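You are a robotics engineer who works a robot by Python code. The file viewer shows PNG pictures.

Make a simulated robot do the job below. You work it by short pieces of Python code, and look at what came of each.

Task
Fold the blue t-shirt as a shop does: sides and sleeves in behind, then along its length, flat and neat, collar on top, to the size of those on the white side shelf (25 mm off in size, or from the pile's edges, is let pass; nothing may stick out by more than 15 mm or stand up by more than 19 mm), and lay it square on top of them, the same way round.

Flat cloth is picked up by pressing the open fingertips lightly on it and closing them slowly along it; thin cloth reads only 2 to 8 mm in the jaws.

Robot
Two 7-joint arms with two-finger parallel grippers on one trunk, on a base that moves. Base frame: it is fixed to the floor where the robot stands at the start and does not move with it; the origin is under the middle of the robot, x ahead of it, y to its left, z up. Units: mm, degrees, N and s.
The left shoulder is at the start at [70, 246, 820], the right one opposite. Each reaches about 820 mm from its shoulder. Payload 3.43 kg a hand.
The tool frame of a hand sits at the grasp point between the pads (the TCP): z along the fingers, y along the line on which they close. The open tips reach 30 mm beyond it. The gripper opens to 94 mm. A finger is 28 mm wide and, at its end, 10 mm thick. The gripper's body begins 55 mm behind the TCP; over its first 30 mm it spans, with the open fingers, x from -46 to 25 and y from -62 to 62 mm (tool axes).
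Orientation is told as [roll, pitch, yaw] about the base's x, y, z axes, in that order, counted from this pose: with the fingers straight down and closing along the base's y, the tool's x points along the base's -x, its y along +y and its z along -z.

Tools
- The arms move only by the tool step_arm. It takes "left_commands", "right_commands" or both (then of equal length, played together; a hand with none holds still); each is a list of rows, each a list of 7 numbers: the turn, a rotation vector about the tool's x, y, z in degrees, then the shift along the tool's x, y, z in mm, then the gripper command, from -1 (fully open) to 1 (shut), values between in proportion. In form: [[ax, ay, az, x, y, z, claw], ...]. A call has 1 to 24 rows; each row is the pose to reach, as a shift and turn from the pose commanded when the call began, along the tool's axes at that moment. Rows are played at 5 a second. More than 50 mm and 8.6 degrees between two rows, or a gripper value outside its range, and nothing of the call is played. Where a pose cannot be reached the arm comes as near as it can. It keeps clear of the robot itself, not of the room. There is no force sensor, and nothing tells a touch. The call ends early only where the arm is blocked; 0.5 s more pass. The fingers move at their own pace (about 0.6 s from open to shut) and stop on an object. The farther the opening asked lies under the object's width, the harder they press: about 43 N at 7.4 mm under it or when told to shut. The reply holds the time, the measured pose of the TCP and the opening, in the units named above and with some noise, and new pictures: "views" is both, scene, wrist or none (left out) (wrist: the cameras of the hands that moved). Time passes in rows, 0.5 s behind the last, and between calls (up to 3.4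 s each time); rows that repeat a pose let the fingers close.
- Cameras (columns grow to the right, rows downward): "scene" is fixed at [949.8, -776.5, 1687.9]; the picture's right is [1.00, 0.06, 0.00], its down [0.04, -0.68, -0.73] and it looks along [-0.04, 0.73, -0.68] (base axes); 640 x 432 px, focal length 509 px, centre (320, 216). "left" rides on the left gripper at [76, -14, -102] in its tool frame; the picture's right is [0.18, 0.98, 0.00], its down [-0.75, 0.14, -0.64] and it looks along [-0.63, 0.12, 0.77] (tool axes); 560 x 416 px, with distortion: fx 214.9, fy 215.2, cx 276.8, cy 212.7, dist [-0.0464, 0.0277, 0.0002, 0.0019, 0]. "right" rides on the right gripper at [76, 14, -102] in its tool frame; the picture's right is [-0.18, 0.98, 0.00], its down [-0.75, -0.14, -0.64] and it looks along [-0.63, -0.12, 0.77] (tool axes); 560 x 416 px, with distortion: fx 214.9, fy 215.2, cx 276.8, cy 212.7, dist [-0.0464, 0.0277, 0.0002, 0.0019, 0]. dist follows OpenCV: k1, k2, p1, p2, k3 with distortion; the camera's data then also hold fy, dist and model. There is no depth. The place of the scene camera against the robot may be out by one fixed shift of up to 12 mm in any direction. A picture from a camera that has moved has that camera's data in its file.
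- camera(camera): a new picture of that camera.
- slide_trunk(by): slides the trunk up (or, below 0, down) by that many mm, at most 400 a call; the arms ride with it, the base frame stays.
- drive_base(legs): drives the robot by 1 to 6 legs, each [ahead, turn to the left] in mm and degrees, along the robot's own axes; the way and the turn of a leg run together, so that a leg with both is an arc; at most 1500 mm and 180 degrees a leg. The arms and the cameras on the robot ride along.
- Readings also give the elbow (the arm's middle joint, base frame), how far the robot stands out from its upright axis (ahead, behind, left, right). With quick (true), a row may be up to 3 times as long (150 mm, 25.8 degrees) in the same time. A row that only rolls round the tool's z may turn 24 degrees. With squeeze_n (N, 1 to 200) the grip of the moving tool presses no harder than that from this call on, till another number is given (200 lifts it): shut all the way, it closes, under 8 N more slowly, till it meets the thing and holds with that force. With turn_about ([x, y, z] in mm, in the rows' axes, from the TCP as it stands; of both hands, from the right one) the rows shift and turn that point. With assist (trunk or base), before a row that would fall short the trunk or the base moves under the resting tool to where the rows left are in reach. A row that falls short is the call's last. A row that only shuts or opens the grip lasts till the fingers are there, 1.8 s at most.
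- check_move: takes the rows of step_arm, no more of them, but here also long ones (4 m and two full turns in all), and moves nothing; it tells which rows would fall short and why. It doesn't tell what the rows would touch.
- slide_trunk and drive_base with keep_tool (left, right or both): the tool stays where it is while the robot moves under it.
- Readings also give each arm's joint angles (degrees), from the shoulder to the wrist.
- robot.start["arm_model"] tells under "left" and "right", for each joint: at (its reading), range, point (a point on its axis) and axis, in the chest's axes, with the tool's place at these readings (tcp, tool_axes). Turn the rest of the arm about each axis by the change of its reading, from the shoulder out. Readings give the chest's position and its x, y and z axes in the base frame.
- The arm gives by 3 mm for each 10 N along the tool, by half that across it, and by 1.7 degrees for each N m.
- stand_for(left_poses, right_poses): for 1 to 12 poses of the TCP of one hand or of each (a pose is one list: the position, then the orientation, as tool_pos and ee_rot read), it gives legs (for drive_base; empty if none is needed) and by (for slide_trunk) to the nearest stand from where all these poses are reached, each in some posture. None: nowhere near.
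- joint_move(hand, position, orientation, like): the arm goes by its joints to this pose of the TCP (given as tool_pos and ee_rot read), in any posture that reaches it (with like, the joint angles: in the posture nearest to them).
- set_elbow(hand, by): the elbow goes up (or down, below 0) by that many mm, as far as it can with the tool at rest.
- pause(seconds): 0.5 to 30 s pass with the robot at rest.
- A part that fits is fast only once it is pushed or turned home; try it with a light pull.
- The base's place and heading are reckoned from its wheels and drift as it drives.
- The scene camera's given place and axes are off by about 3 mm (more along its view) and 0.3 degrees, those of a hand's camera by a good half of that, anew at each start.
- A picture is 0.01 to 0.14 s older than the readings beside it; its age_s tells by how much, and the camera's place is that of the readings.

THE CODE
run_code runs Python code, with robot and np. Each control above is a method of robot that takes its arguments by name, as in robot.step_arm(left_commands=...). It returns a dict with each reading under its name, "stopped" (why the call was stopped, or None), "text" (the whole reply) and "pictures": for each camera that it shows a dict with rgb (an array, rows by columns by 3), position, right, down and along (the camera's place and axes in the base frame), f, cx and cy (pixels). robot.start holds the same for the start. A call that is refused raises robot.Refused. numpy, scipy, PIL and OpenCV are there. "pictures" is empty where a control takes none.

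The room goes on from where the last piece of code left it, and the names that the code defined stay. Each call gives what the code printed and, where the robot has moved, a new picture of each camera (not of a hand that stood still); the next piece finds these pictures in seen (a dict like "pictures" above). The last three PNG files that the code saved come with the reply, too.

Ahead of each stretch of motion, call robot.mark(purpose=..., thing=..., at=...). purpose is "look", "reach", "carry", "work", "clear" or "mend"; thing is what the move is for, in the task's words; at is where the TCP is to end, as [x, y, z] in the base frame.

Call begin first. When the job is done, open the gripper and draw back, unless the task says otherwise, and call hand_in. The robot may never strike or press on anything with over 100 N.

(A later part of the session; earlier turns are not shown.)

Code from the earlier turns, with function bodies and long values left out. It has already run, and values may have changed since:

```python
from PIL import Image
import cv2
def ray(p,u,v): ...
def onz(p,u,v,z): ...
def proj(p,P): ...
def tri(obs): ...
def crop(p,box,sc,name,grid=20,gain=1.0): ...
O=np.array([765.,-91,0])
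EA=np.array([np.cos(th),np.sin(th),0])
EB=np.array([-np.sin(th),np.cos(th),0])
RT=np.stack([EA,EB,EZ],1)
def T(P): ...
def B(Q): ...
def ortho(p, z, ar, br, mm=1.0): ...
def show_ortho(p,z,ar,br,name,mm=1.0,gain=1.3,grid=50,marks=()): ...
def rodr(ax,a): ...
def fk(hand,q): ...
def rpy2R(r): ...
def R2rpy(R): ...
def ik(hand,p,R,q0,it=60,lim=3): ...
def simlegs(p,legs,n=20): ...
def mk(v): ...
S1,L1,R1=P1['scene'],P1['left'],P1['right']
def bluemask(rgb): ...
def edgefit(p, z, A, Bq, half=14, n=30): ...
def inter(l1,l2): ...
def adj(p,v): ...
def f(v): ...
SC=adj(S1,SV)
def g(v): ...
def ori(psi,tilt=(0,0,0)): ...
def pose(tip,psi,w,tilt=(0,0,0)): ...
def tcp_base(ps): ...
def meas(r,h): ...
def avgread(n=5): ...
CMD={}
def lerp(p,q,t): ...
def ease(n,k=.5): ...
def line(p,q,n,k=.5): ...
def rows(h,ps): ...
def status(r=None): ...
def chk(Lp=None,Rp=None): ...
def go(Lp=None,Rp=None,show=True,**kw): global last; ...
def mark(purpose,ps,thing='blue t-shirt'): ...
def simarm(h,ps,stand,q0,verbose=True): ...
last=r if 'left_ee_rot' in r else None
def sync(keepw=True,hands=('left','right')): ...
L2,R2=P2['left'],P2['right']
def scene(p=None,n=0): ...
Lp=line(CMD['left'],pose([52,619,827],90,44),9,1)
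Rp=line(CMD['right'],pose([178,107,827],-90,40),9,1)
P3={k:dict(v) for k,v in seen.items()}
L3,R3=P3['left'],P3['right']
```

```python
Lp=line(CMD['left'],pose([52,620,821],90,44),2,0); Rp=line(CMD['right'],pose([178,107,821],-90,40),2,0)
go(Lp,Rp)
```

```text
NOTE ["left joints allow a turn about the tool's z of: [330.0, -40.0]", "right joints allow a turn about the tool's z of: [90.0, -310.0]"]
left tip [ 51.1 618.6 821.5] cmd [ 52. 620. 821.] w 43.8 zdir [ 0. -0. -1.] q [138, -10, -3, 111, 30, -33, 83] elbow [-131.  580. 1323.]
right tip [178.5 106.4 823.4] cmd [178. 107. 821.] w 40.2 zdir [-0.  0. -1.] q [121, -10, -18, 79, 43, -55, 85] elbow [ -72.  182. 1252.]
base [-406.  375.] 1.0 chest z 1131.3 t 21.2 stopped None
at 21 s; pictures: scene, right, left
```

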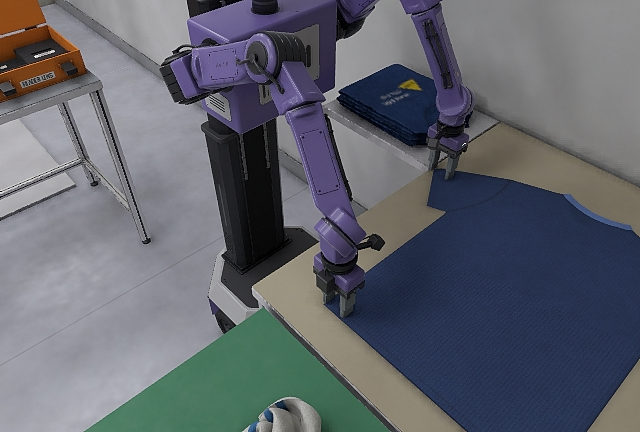

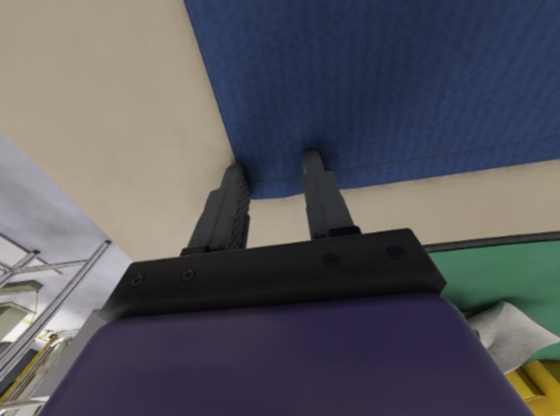

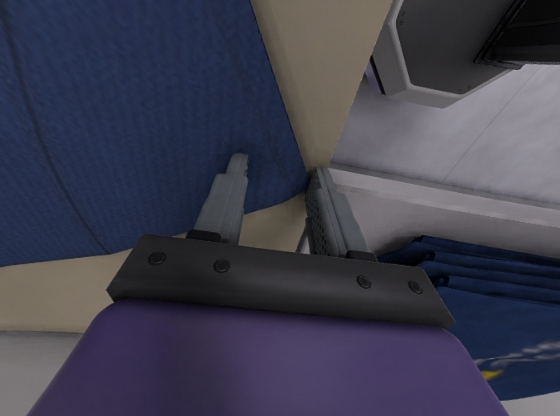

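```python
Lp=[pose([52,620,820],90,w) for w in np.linspace(44,0,10)[1:]]; Lp+=[Lp[-1]]*2
Rp=[pose([178,107,821],-90,w) for w in np.linspace(40,0,10)[1:]]; Rp+=[Rp[-1]]*2
go(Lp,Rp)
crop(last['pictures']['right'],(180,90,380,260),5,'a.png',gain=2); crop(last['pictures']['left'],(180,90,380,260),5,'b.png',gain=2)
```

```text
NOTE ["left joints allow a turn about the tool's z of: [330.0, -40.0]", "right joints allow a turn about the tool's z of: [90.0, -310.0]"]
left tip [ 51.1 619.1 821.9] cmd [ 52. 620. 820.] w 2.5 zdir [ 0.    0.01 -1.  ] q [138, -10, -4, 111, 30, -33, 83] elbow [-129.  578. 1320.]
right tip [178.5 105.9 823.5] cmd [178. 107. 821.] w 2.3 zdir [ 0.01  0.   -1.  ] q [121, -10, -18, 80, 43, -54, 84] elbow [ -75.  182. 1251.]
base [-407.  375.] 1.0 chest z 1131.2 t 25.6 stopped None
Traceback (most recent call last):
  File "code21", line 5, in <module>
    crop(last['pictures']['right'],(180,90,380,260),5,'a.png',gain=2); crop(last['pictures']['left'],(180,90,380,260),5,'b.png',gain=2)
         ~~~~~~~~~~~~~~~~^^^^^^^^^
KeyError: 'right'
at 26 s; pictures: scene, right, left
```

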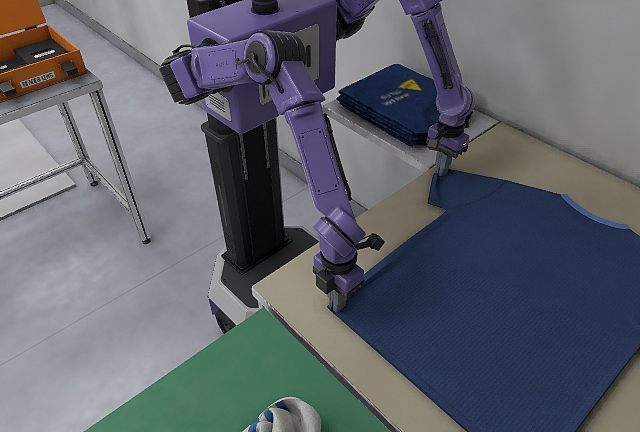

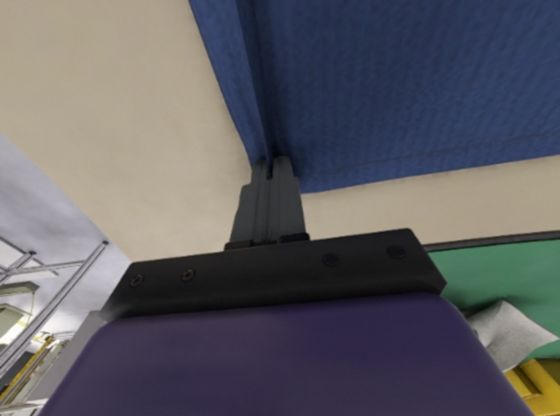

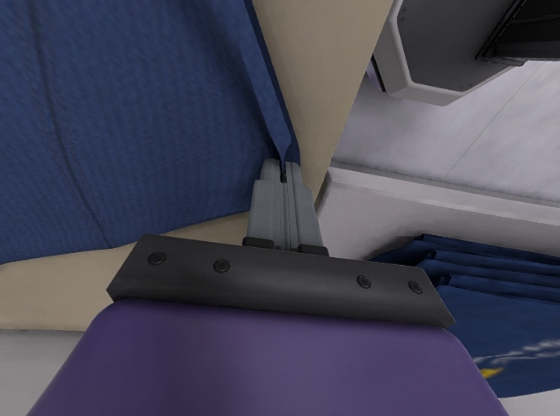

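```python
crop(seen['right'],(160,40,380,260),5,'a.png',gain=2); crop(seen['left'],(160,40,380,260),5,'b.png',gain=2)
show_ortho(scene(n=3),826,(-100,750),(0,900),'c.png',gain=1.8)
```

```text
at 26 s; pictures: a.png, b.png, c.png
```

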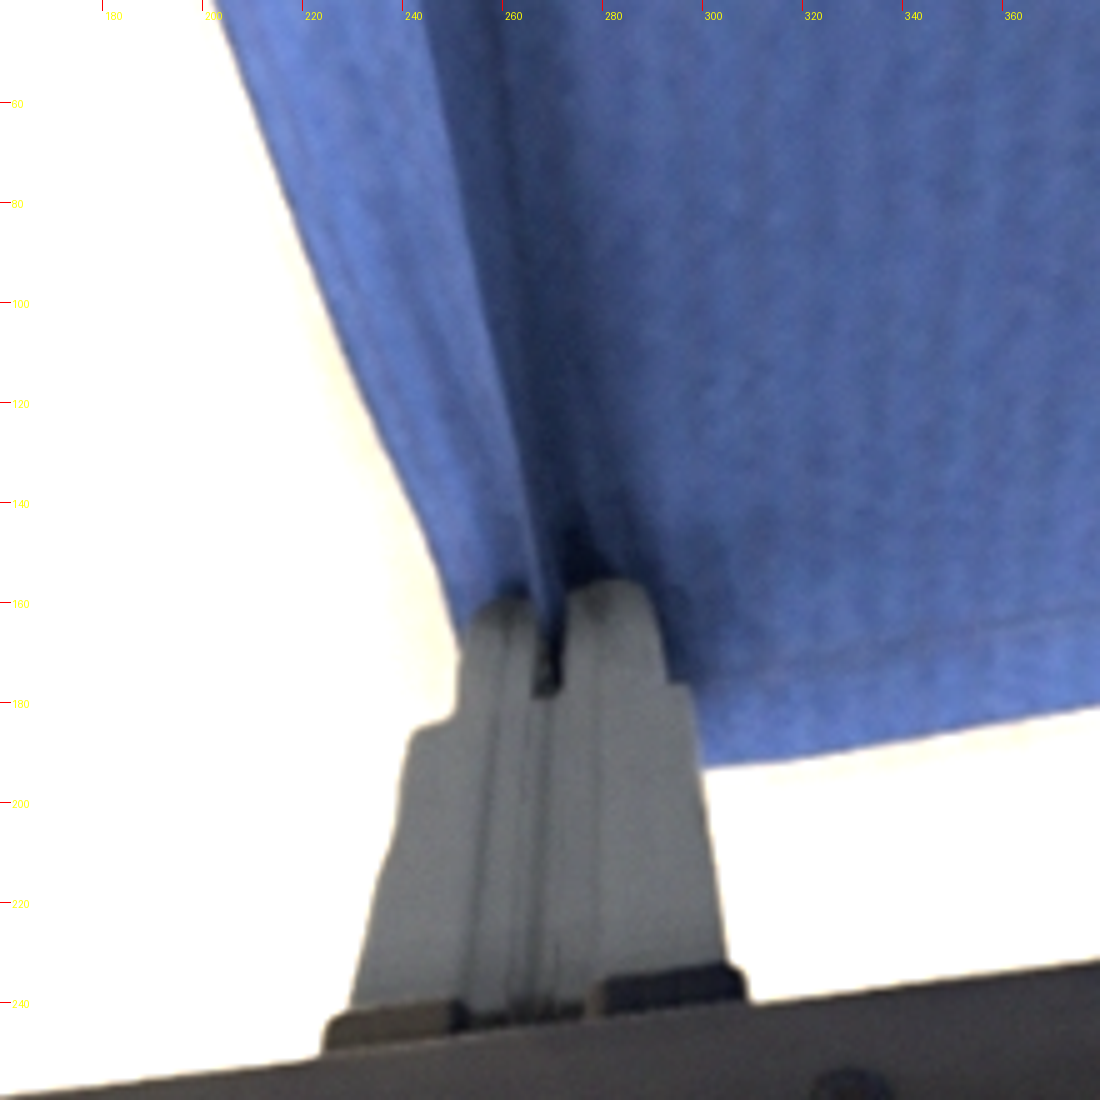

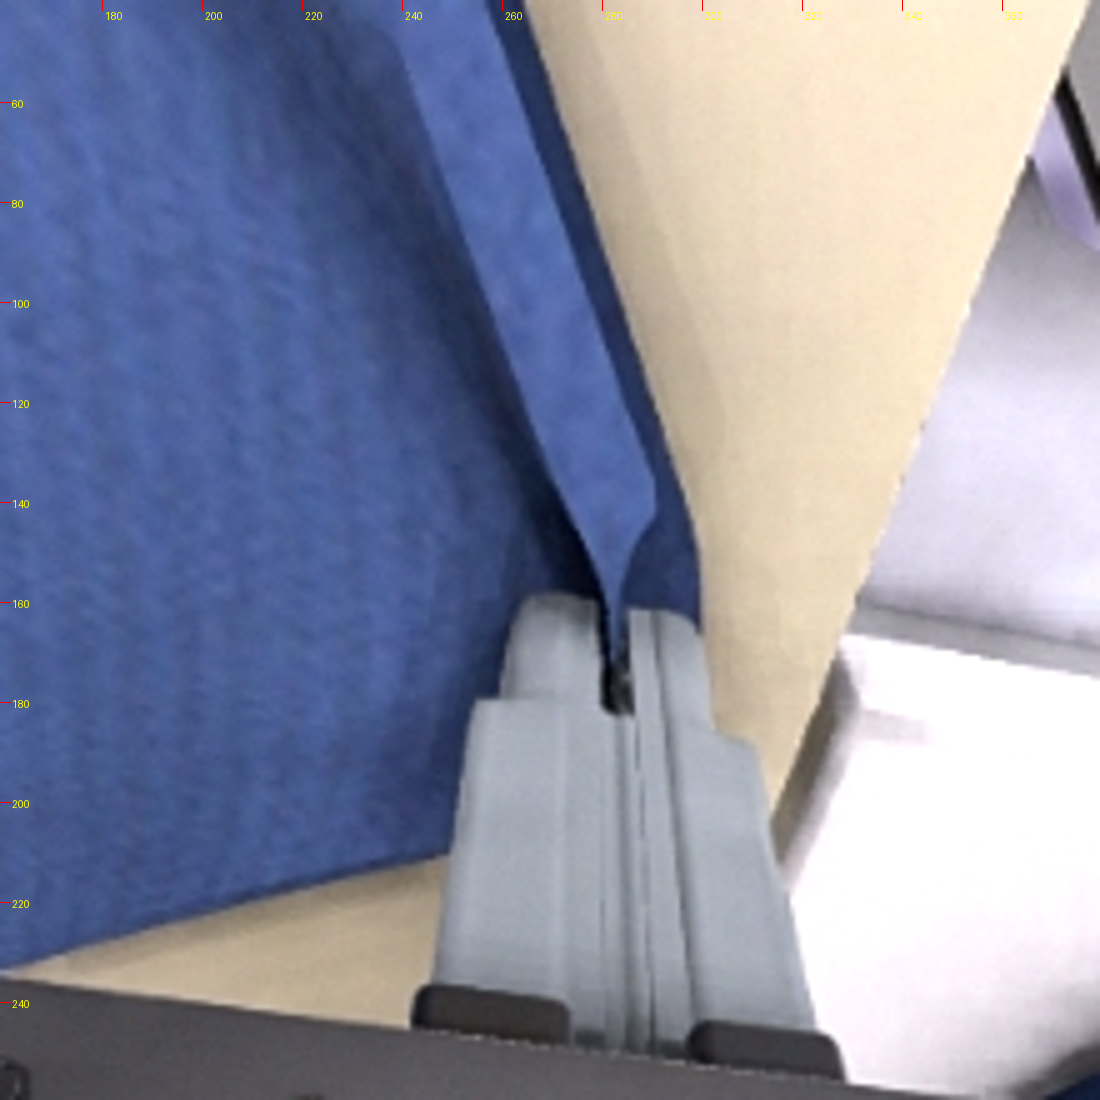

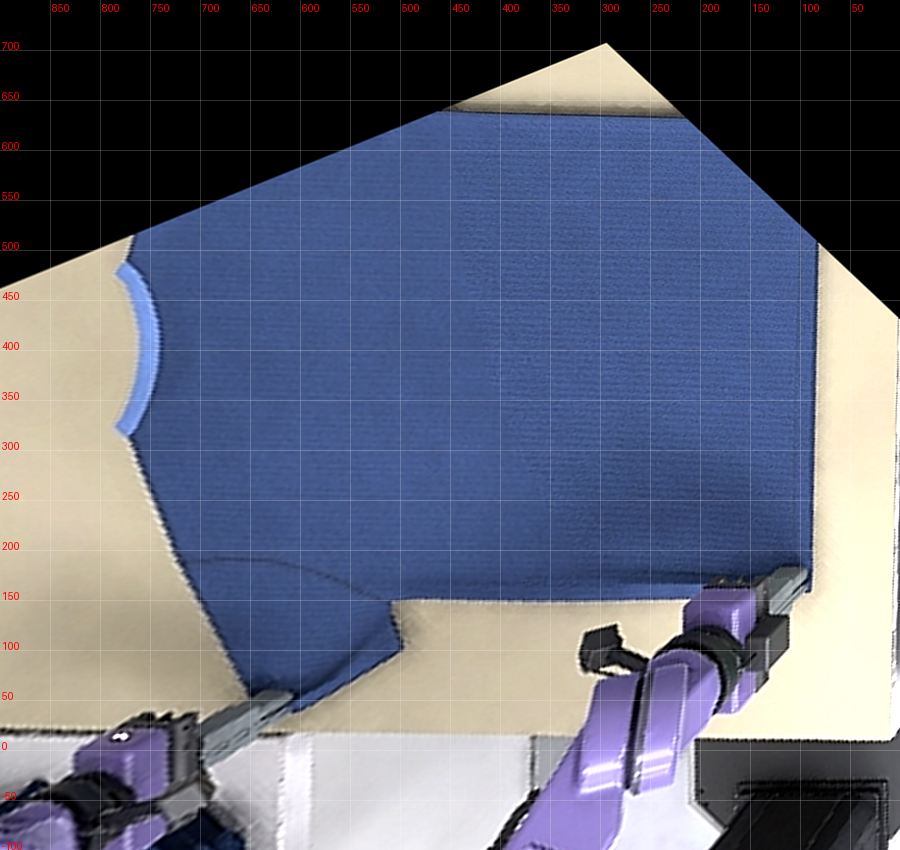

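```python
mark('work',pose([-140,620,860],90,0))
Lp=line(CMD['left'],pose([48,620,840],90,0),2,0); Lp+=line(Lp[-1],pose([-50,620,858],90,0),7)
Rp=line(CMD['right'],pose([175,107,838],-90,0),2,0); Rp+=line(Rp[-1],pose([88,107,848],-90,0),7)
go(Lp,Rp)
show_ortho(scene(robot.camera(camera='scene')['pictures']['scene'],n=2),826,(-200,750),(0,900),'c.png',gain=1.8)
```

```text
NOTE ["left joints allow a turn about the tool's z of: [340.0, -50.0]", "right joints allow a turn about the tool's z of: [40.0, -330.0]"]
left tip [-49.5 619.7 858.7] cmd [-50. 620. 858.] w 2.5 zdir [-0.    0.01 -1.  ] q [156, -9, 0, 135, 29, -26, 78] elbow [-195.  581. 1376.]
right tip [ 86.7 109.2 846.8] cmd [ 88. 107. 848.] w 2.3 zdir [-0.01  0.   -1.  ] q [137, -11, -13, 105, 40, -43, 77] elbow [-120.  184. 1320.]
base [-406.  375.] 1.0 chest z 1130.0 t 28.2 stopped None
at 28 s; pictures: scene, right, left, c.png
```

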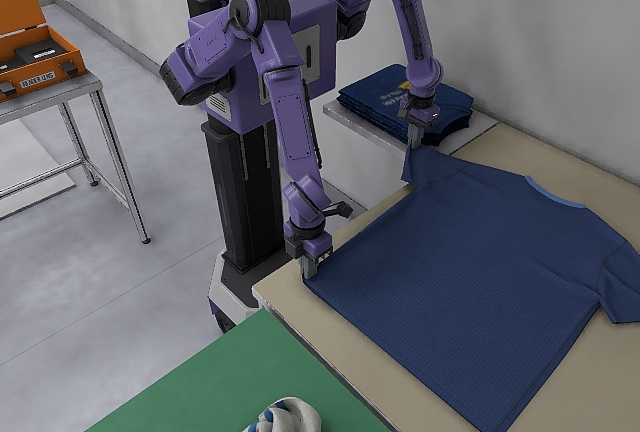

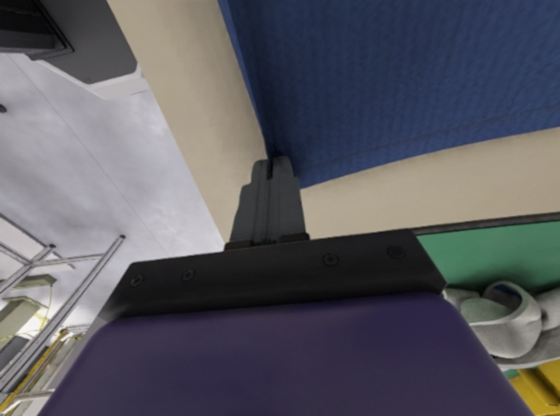

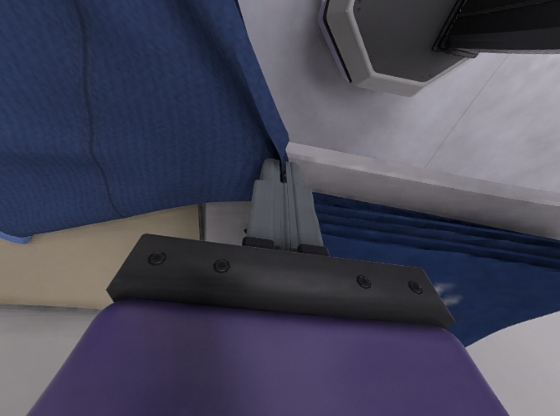

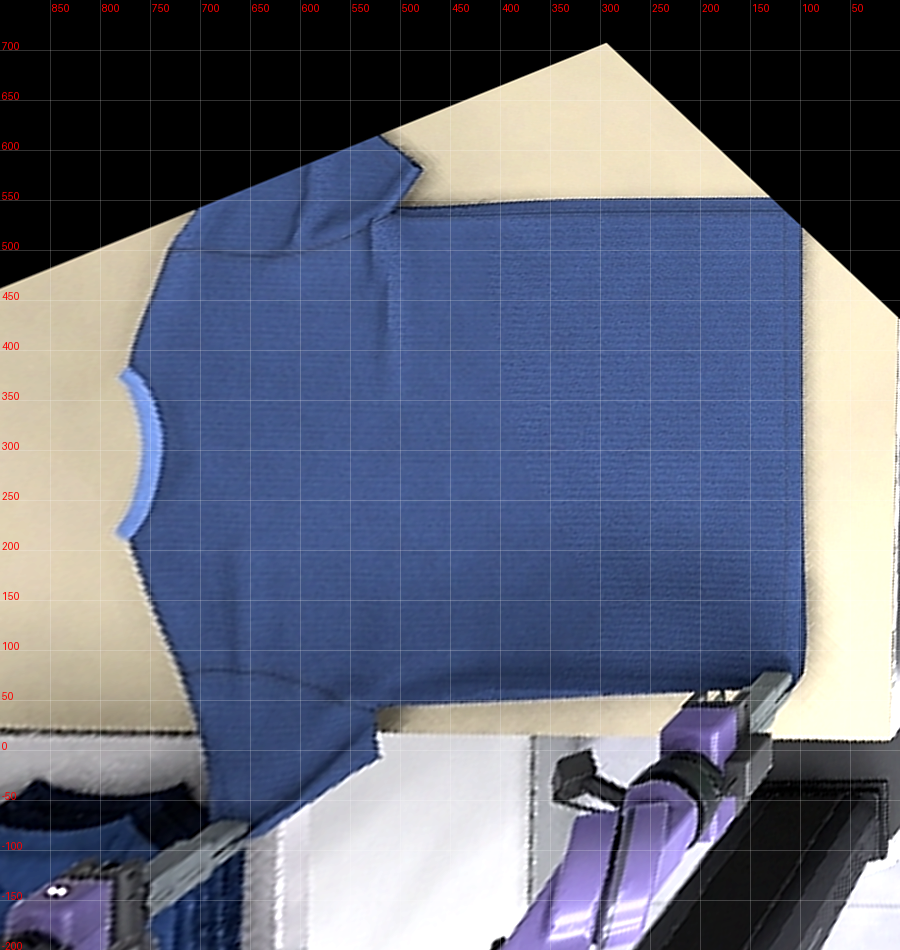

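```python
Sx=scene(n=5)
crop(Sx,(480,160,640,432),5,'a.png',gain=2.2); crop(Sx,(280,120,480,330),6,'b.png',gain=2.2)
```

```text
at 28 s; pictures: a.png, b.png
```

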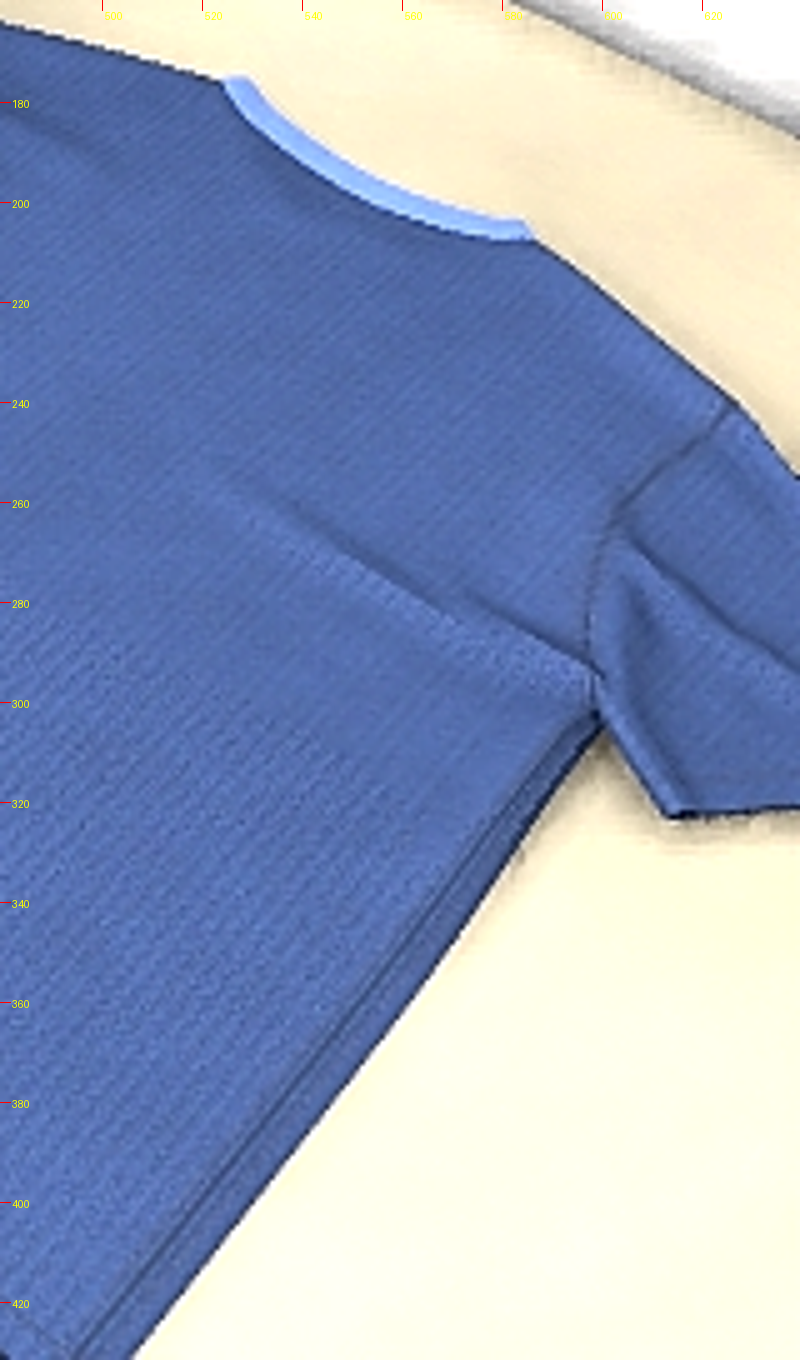

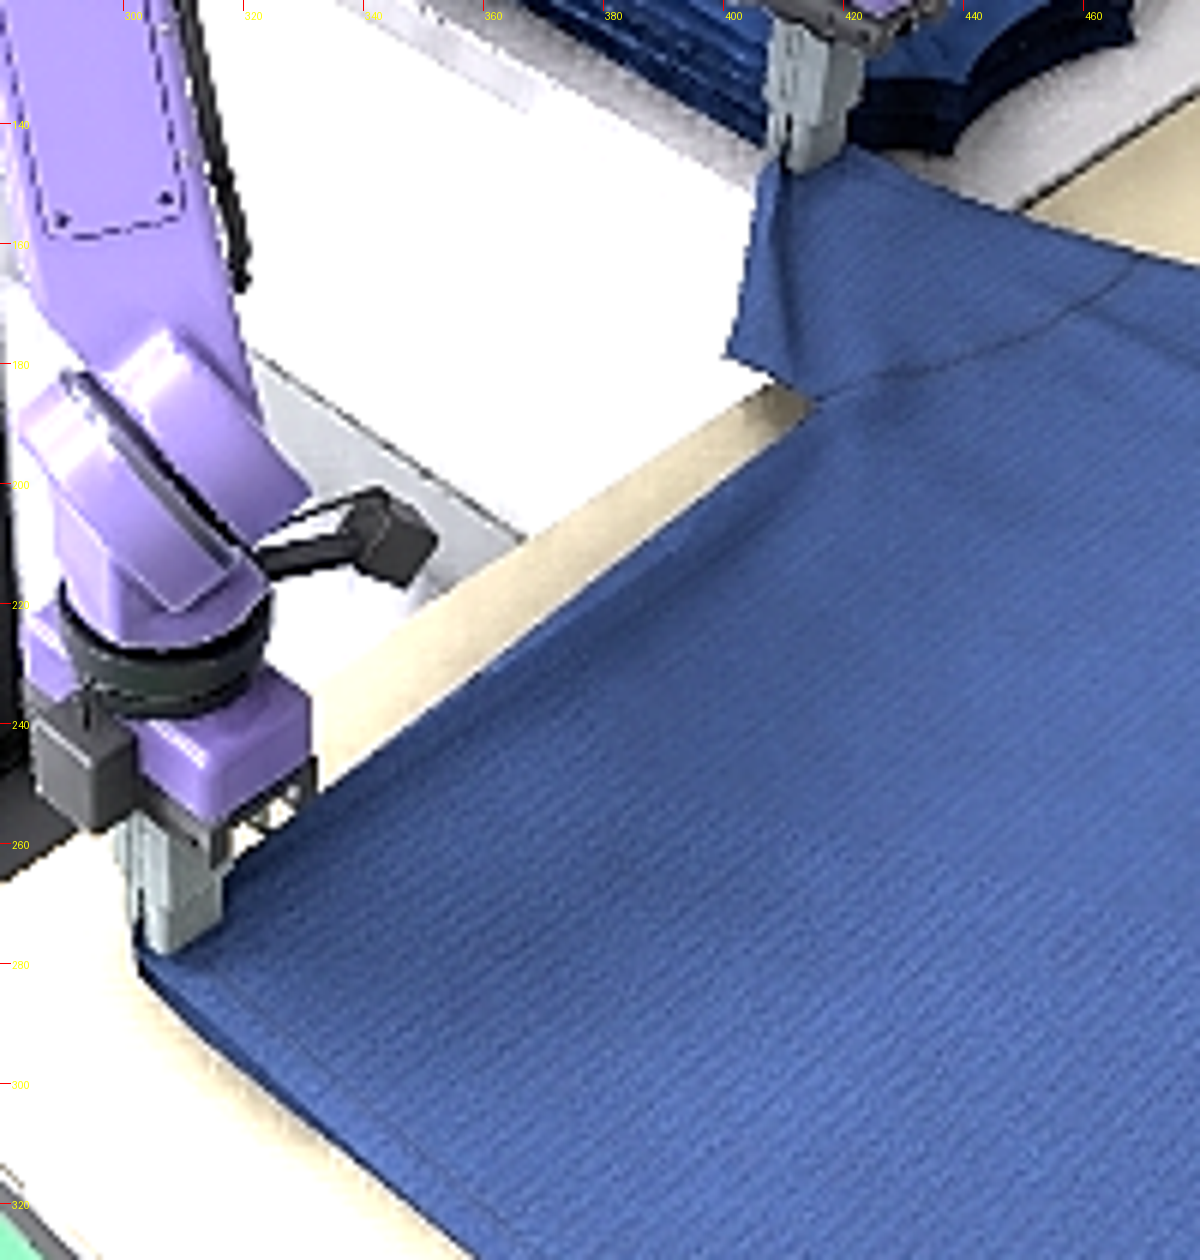

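```python
def arcpose(c,rx,rz,thd,b,psi,tilt,z0=826,sgn=1,w=0):
    t=np.radians(thd); return pose([c-sgn*rx*np.cos(t),b,z0+rz*np.sin(t)],psi,w,(0,tilt,0))
n=12; e=ease(n,.6)
Lp=[arcpose(158,211-9*x,175,10.5+89.5*x,620,90,10*x*x) for x in e]
Rp=[arcpose(166,82-3*x,72,17.8+82.2*x,107,-90,10*x*x) for x in e]
print(Lp[0][0],Lp[-1][0],Rp[0][0],Rp[-1][0])
chk(Lp,Rp)
mark('work',pose([360,620,845],90,0,(0,35,0)))
go(Lp,Rp)
```

```text
[-45.84904513 620.         869.93456626] [193.07693189 620.         998.34135678] [ 89.83720951 107.         852.40026703] [179.71820604 107.         896.90615822]
every row is in reach
NOTE ["left joints allow a turn about the tool's z of: [360.0, -60.0]", "right joints allow a turn about the tool's z of: [80.0, -320.0]"]
left tip [193.1 620.5 999.9] cmd [193.1 620.  998.3] w 2.5 zdir [-0.17  0.   -0.98] q [128, -6, -7, 56, 39, -100, 117] elbow [ -98.  603. 1288.]
right tip [179.4 107.2 896.6] cmd [179.7 107.  896.9] w 2.2 zdir [-0.17 -0.   -0.99] q [123, -7, -16, 68, 41, -81, 101] elbow [ -76.  164. 1263.]
base [-407.  375.] 1.0 chest z 1130.0 t 31.4 stopped None
at 32 s; pictures: scene, right, left
```

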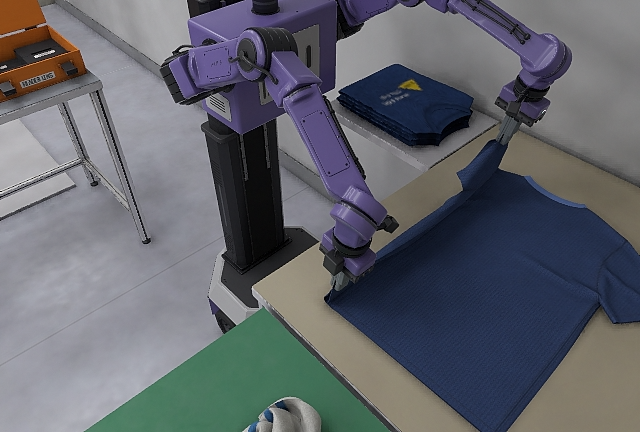

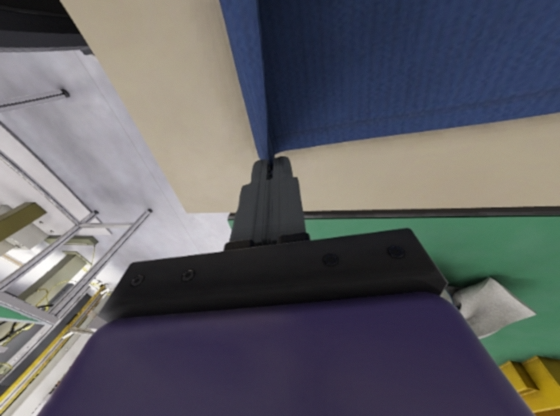

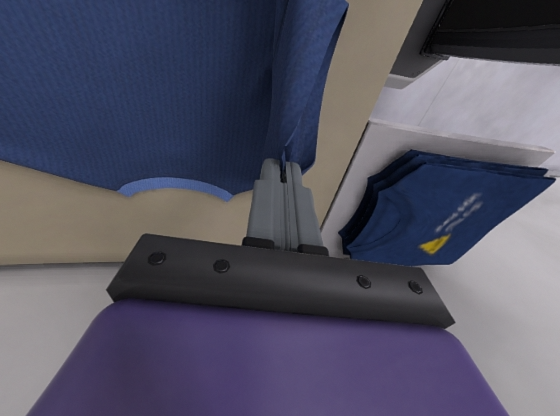

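```python
P4={k:dict(v) for k,v in seen.items()}
last=robot.drive_base(legs=[[255,0]],keep_tool='both'); print(last['text'].split('\n')[-2:]); status()
show_ortho(P4['left'],880,(-480,40),(560,1020),'b.png',mm=.5,gain=2.0,grid=25)
```

```text
['chest axes: [[0.7305, -0.6829, -0.001], [0.6829, 0.7305, 0.0], [0.0007, -0.0007, 1.0]]', 'cut short: leg 1']
left tip [193.8 618.4 999. ] cmd [193.1 620.  998.3] w 2.5 zdir [-0.17 -0.   -0.98] q [165, -12, -3, 114, 34, -73, 101] elbow [ -49.  573. 1395.]
right tip [182.5 107.2 896. ] cmd [179.7 107.  896.9] w 2.2 zdir [-0.17 -0.   -0.98] q [152, -14, -13, 121, 38, -54, 80] elbow [  18.  204. 1367.]
base [-216.  386.] 0.9 chest z 1128.6 t 35.9 stopped None
at 36 s; pictures: scene, b.png
```

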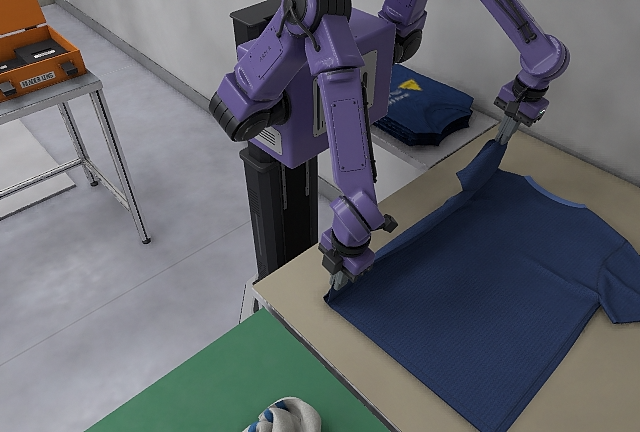

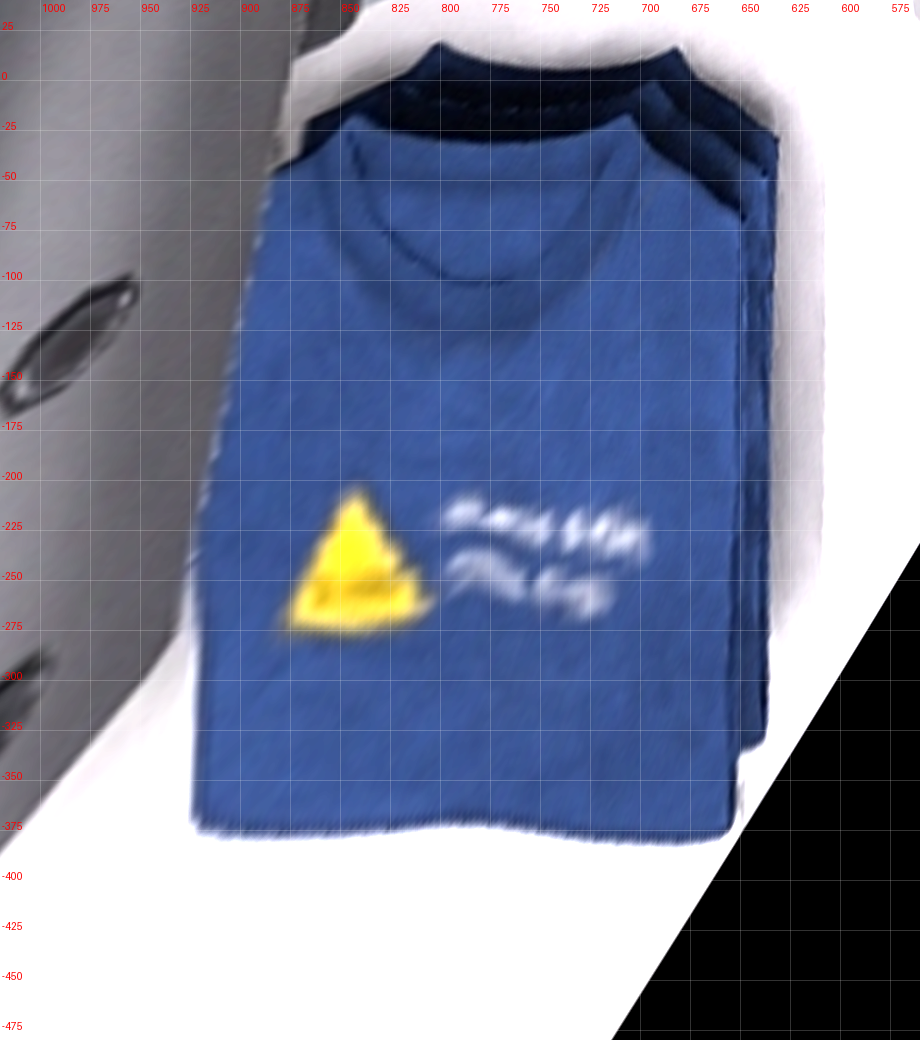

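```python
sync()
e=ease(7,.6)
Lp=[arcpose(158,202,175,100+48*x,620,90,10+10*x) for x in e]
Rp=[arcpose(166,79,72,100+48*x,107,-90,10+10*x) for x in e]
chk(Lp,Rp); go(Lp,Rp)
last=robot.drive_base(legs=[[190,0]],keep_tool='both'); print(last['text'].split('\n')[-1:]); status()
for h in('left','right'): robot.camera(camera=h)
Sx=scene(robot.camera(camera='scene')['pictures']['scene'],n=3)
crop(Sx,(280,100,640,432),4,'a.png',gain=2.0)
```

```text
every row is in reach
NOTE ["left joints allow a turn about the tool's z of: [360.0, -60.0]", "right joints allow a turn about the tool's z of: [60.0, -340.0]"]
left tip [327.7 622.3 917.5] cmd [329.3 620.  918.7] w 2.5 zdir [-0.34  0.   -0.94] q [126, -7, -6, 68, 37, -94, 114] elbow [ 101.  602. 1276.]
right tip [230.5 106.5 864.7] cmd [233.  107.  864.2] w 2.3 zdir [-0.34 -0.   -0.94] q [135, -9, -13, 99, 35, -69, 93] elbow [  83.  182. 1311.]
base [-216.  386.] 0.9 chest z 1129.7 t 38.7 stopped None
['chest axes: [[0.7313, -0.682, -0.0001], [0.682, 0.7313, 0.0], [0.0001, -0.0001, 1.0]]']
left tip [333.3 623.5 918.6] cmd [329.3 620.  918.7] w 2.5 zdir [-0.34  0.   -0.94] q [156, -12, -2, 120, 32, -66, 98] elbow [ 191.  578. 1376.]
right tip [236.4 106.6 864.2] cmd [233.  107.  864.2] w 2.3 zdir [-0.34 -0.   -0.94] q [155, -11, -11, 141, 31, -44, 76] elbow [ 200.  190. 1377.]
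base [-18. 386.] 1.0 chest z 1128.9 t 43.2 stopped None
at 44 s; pictures: scene, right, left, a.png
```

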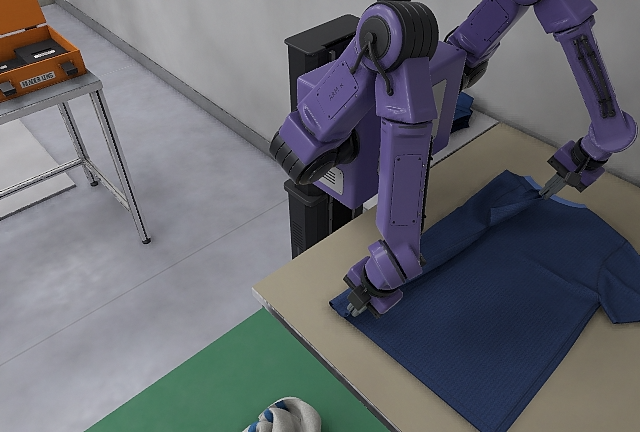

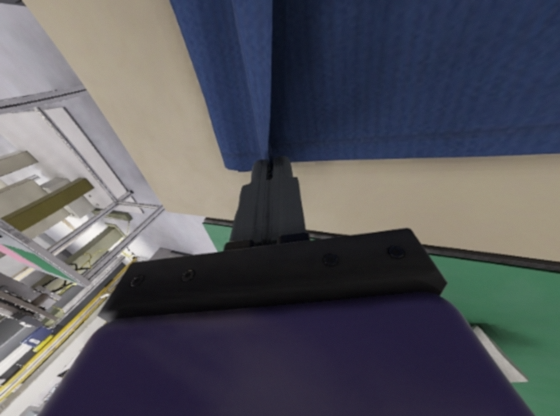

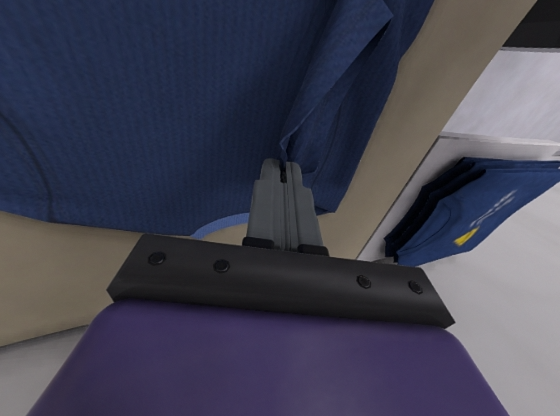

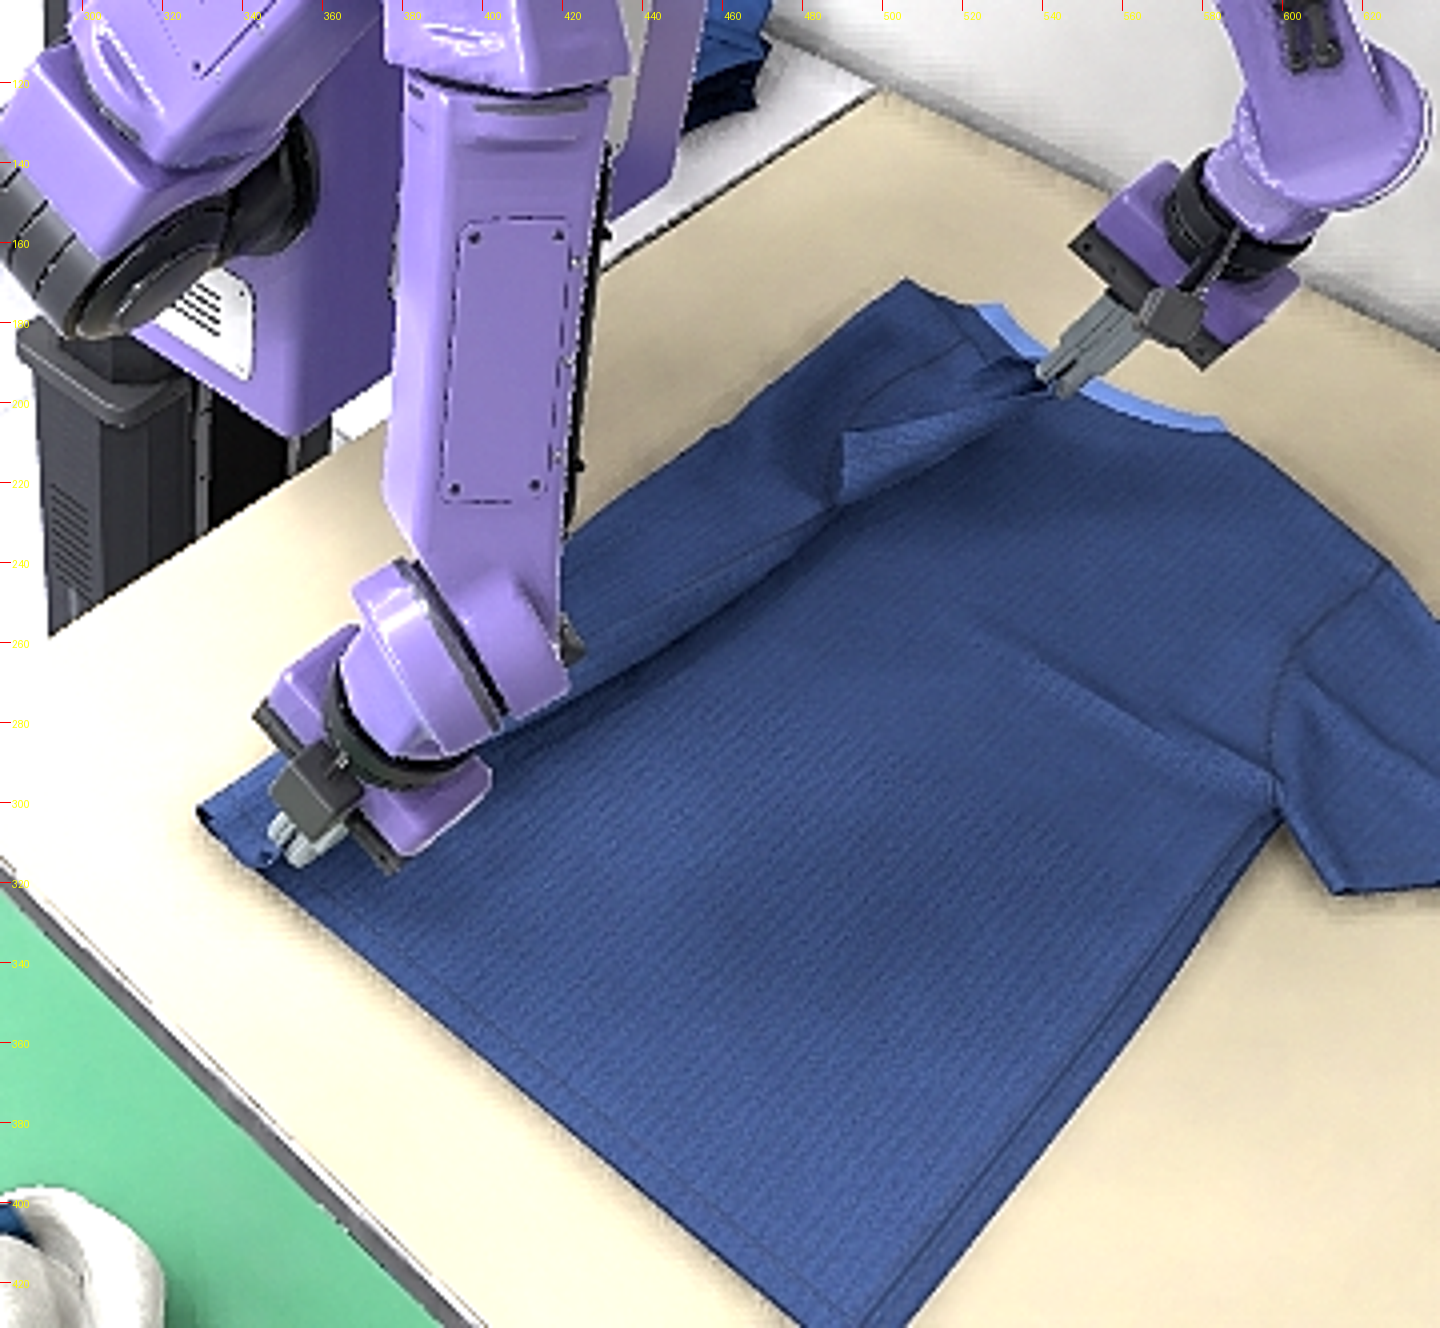

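```python
for h in('left','right'): print(h,proj(Sx,B(meas(last,h)[0])).round(1))
show_ortho(Sx,834,(0,700),(0,900),'a.png',gain=1.8)
show_ortho(seen['left'],834,(0,700),(400,1000),'b.png',gain=1.8)
show_ortho(seen['right'],834,(0,500),(-50,300),'c.png',gain=1.5,mm=.5)
```

```text
left [[549.1 196.3]]
right [[360.6 313.1]]
at 44 s; pictures: a.png, b.png, c.png
```

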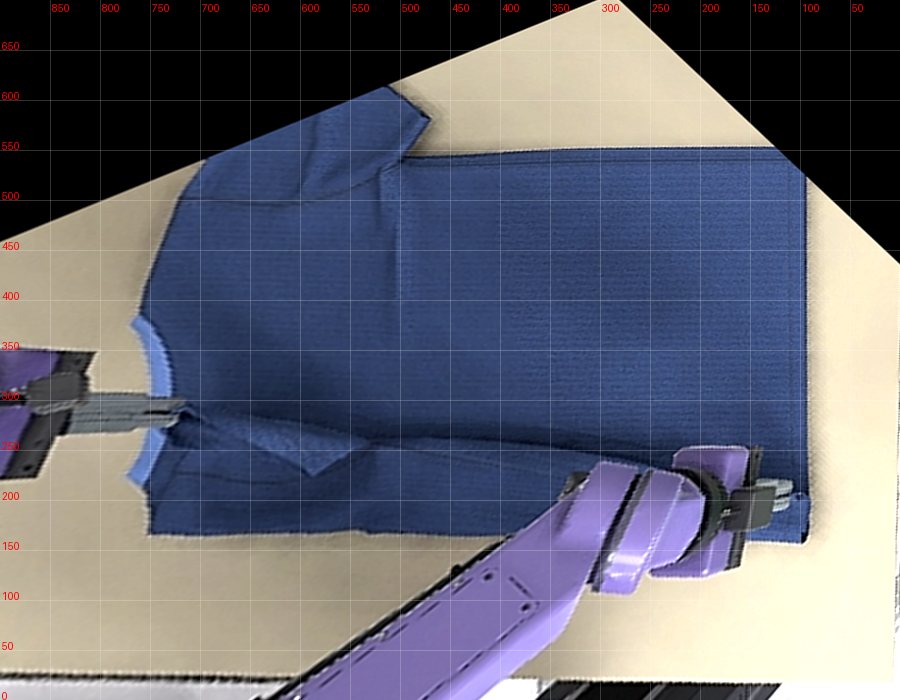

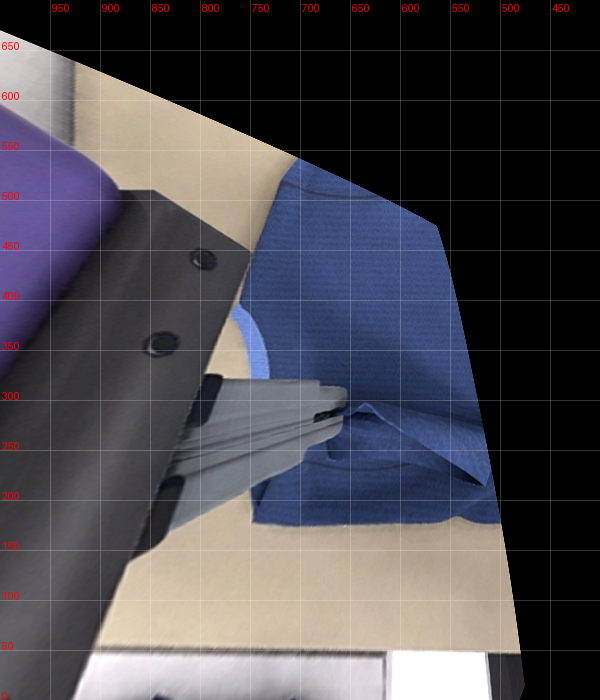

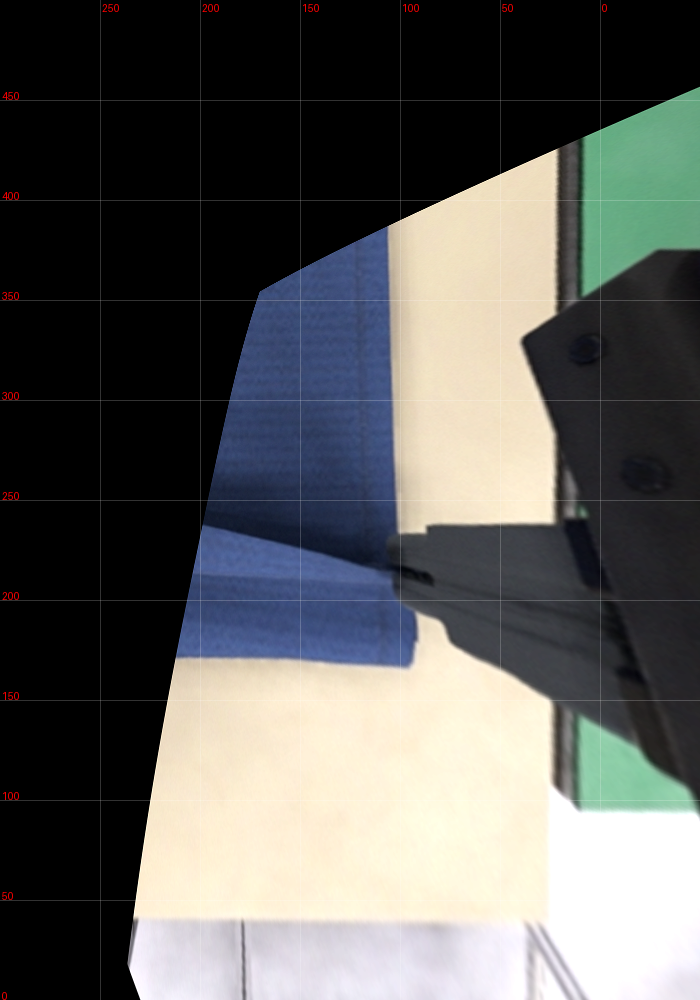

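```python
ZT=822.
def totab(p):
    q=dict(p); q['position']=T(p['position'])
    for k in('right','down','along'): q[k]=np.array(p[k])@RT
    return q
def fromtab(p):
    q=dict(p); q['position']=B(p['position'])
    for k in('right','down','along'): q[k]=RT@np.array(p[k])
    return q
SCT=totab(SC); OLD={'L1':totab(L1),'R1':totab(R1),'L2':totab(L2),'R2':totab(R2),'L4':totab(P4['left']),'R4':totab(P4['right'])}
def scene(n=3):
    q=fromtab(SCT); q['rgb']=np.mean([robot.camera(camera='scene')['pictures']['scene']['rgb'].astype(float) for _ in range(n)],0).astype(np.uint8); return q
def beige_edge(p,A,Bq,inward,half=30,n=40):
    A=np.array(A,float);Bq=np.array(Bq,float);nn=np.array(inward,float)
    f=p['rgb'].astype(np.float32); g=(f[...,0]-f[...,2])/(f.sum(2)+60); out=[]; ss=np.arange(half,-half-.1,-.5)
    for t in np.linspace(0,1,n):
        c=A+(Bq-A)*t; uv=proj(p,B(np.c_[c+ss[:,None]*nn,np.full(len(ss),ZT)])).astype(np.float32)
        if uv.min()<1 or uv[:,0].max()>g.shape[1]-2 or uv[:,1].max()>g.shape[0]-2: continue
        v=cv2.remap(g,uv[None,:,0],uv[None,:,1],cv2.INTER_LINEAR)[0]; a=v[:8].mean()
        if a<.04 or v[:8].std()>.01: continue
        k=np.where(v<a*.5)[0]
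        if len(k): out.append(c+nn*ss[k[0]])
    return np.array(out)
def rep(nm,p,da=0,db=0):
    e=beige_edge(p,(12+da,60),(18+da,590),(1,0)); f=beige_edge(p,(60,8+db),(700,5+db),(0,1),half=25)
    s_=nm
    if len(e)>3: s_+=' front a=%.1f at b=%.0f slope %.2f n%d'%(np.median(e[:,0]),np.median(e[:,1]),np.degrees(np.polyfit(e[:,1],e[:,0],1)[0]),len(e))
    if len(f)>3: s_+=' | side b=%.1f at a=%.0f slope %.2f n%d'%(np.median(f[:,1]),np.median(f[:,0]),np.degrees(np.polyfit(f[:,0],f[:,1],1)[0]),len(f))
    print(s_)
for k,p in OLD.items(): rep(k,fromtab(p))
rep('S',fromtab(SCT))
rep('Lnow',seen['left'],15,8); rep('Rnow',seen['right'],15,8)
```

```text
L1 | side b=1.3 at a=478 slope -0.63 n28
R1 front a=12.4 at b=121 slope 0.33 n10 | side b=5.7 at a=380 slope -0.63 n40
L2 front a=16.4 at b=542 slope 0.35 n6
R2 front a=13.3 at b=148 slope -0.15 n14 | side b=6.3 at a=339 slope -0.52 n27
L4 front a=15.7 at b=542 slope 1.58 n8
R4 front a=13.2 at b=142 slope 0.08 n13 | side b=5.0 at a=273 slope -1.55 n17
S front a=12.0 at b=318 slope 1.26 n39 | side b=7.0 at a=232 slope -1.07 n22
Lnow front a=29.2 at b=542 slope 3.11 n8
Rnow front a=20.0 at b=142 slope 0.60 n13 | side b=6.5 at a=282 slope -0.28 n18
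at 44 s; pictures: none, as the robot has not moved
```

```python
from PIL import ImageDraw
def fingerview(p,ps,half=22,sc=10):
    tip,Rr,w=ps; c=proj(p,B(tip))[0]; box=(int(c[0])-half,int(c[1])-half,int(c[0])+half,int(c[1])+half)
    im=Image.fromarray(np.clip(p['rgb']*1.8,0,255).astype(np.uint8)).crop(box).resize((2*half*sc,)*2,Image.BICUBIC); d=ImageDraw.Draw(im)
    for sg in(-1,1):
        Q=[tip+Rr@np.array([x,sg*(w/2+y),0]) for x,y in((-14,0),(14,0),(14,10),(-14,10),(-14,0))]
        d.line([tuple((u+.5-np.array(box[:2]))*sc) for u in proj(p,B(np.array(Q)))],fill=(255,0,0))
    return im
def tile(ims,name,nc=2):
    w,h=ims[0].size; o=Image.new('RGB',(w*nc,h*((len(ims)+nc-1)//nc)))
    for i,m in enumerate(ims): o.paste(m,((i%nc)*w,(i//nc)*h))
    o.save(name)
S4=dict(fromtab(SCT)); S4['rgb']=P4['scene']['rgb']; Sx=scene()
tile([fingerview(S4,pose([193.1,620.5,999.5],90,2.5,(0,10,0))),fingerview(S4,pose([179.5,107.2,896.7],-90,2.3,(0,10,0))),fingerview(Sx,meas(last,'left')),fingerview(Sx,meas(last,'right'))],'a.png')
print(last['text'])
```

```text
t: 43.2
left_tool_pos: [1445.6, 117.6, 946.8]
left_ee_rot: [20.1, 0.0, 45.8]
left_gripper_width: 2.5
left_joint angles: [155.5, -11.8, -2.3, 120.3, 32.0, -66.4, 97.8]
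left_elbow: [1304.1, 191.2, 1375.9]
right_tool_pos: [1016.4, -186.1, 892.4]
right_ee_rot: [-20.1, 0.0, -134.0]
right_gripper_width: 2.3
right_joint angles: [155.0, -10.9, -10.7, 141.3, 31.1, -43.6, 76.5]
right_elbow: [1040.5, -93.4, 1376.9]
trunk travel left (down, up): [-710.0, 130.0]
robot x, y, heading: [1020.4, 199.0, -43.1]
stands out: [488.0, 272.0, 311.0, 339.0]
chest position: [1020.4, 199.6, 1128.9]
chest axes: [[0.7313, -0.682, -0.0001], [0.682, 0.7313, 0.0], [0.0001, -0.0001, 1.0]]
at 44 s; pictures: a.png
```

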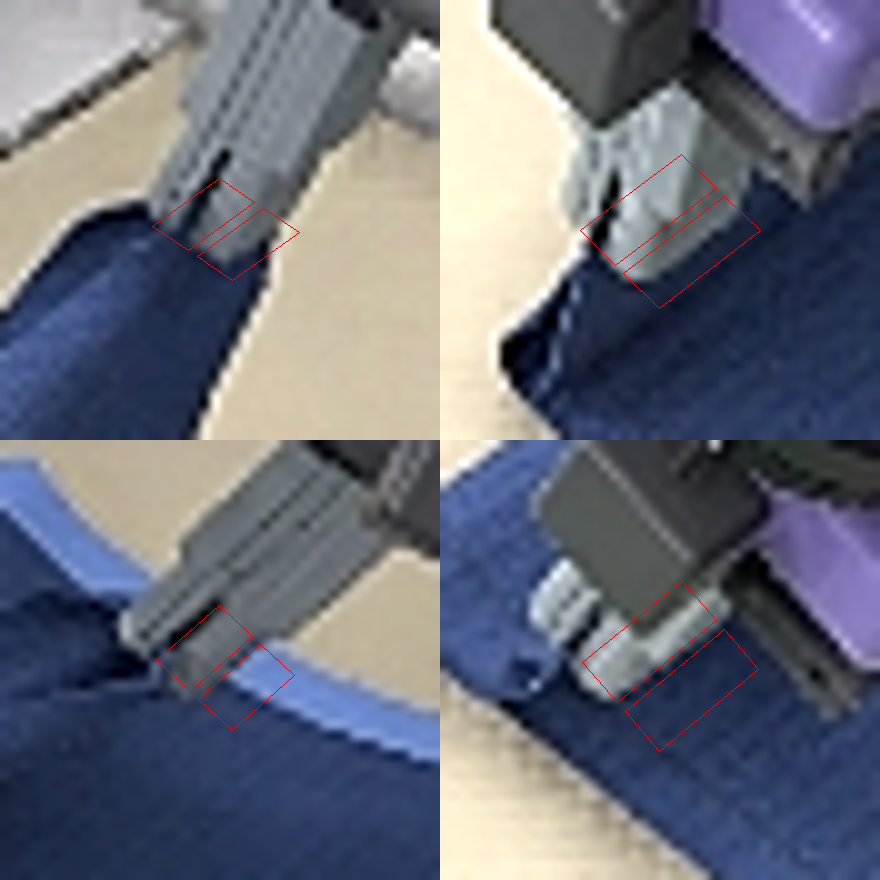

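```python
O=O+8*EA+1*EB; sync()
Lp=line(CMD['left'],pose([346,621,885],90,0,(0,30,0)),3,0); Lp+=line(Lp[-1],pose([357,620,843],90,0,(0,40,0)),4,.5)
Rp=line(CMD['right'],pose([242,105,856],-90,0,(0,30,0)),3,0); Rp+=line(Rp[-1],pose([253,104,842],-90,0,(0,40,0)),4,.5)
chk(Lp,Rp); go(Lp,Rp)
Sx=scene(); crop(Sx,(280,100,640,432),4,'a.png',gain=2.0)
```

```text
every row is in reach
NOTE ["left joints allow a turn about the tool's z of: [360.0, -70.0]", "right joints allow a turn about the tool's z of: [30.0, -350.0]"]
left tip [356.3 619.8 843. ] cmd [357. 620. 843.] w 2.5 zdir [-0.64 -0.   -0.77] q [126, -8, -3, 92, 33, -87, 112] elbow [ 291.  602. 1270.]
right tip [252.2 104.8 842.3] cmd [253. 104. 842.] w 2.3 zdir [-0.64 -0.   -0.77] q [135, -11, -12, 119, 33, -69, 91] elbow [ 268.  192. 1310.]
base [-27. 385.] 1.0 chest z 1128.6 t 45.8 stopped None
at 46 s; pictures: scene, right, left, a.png
```

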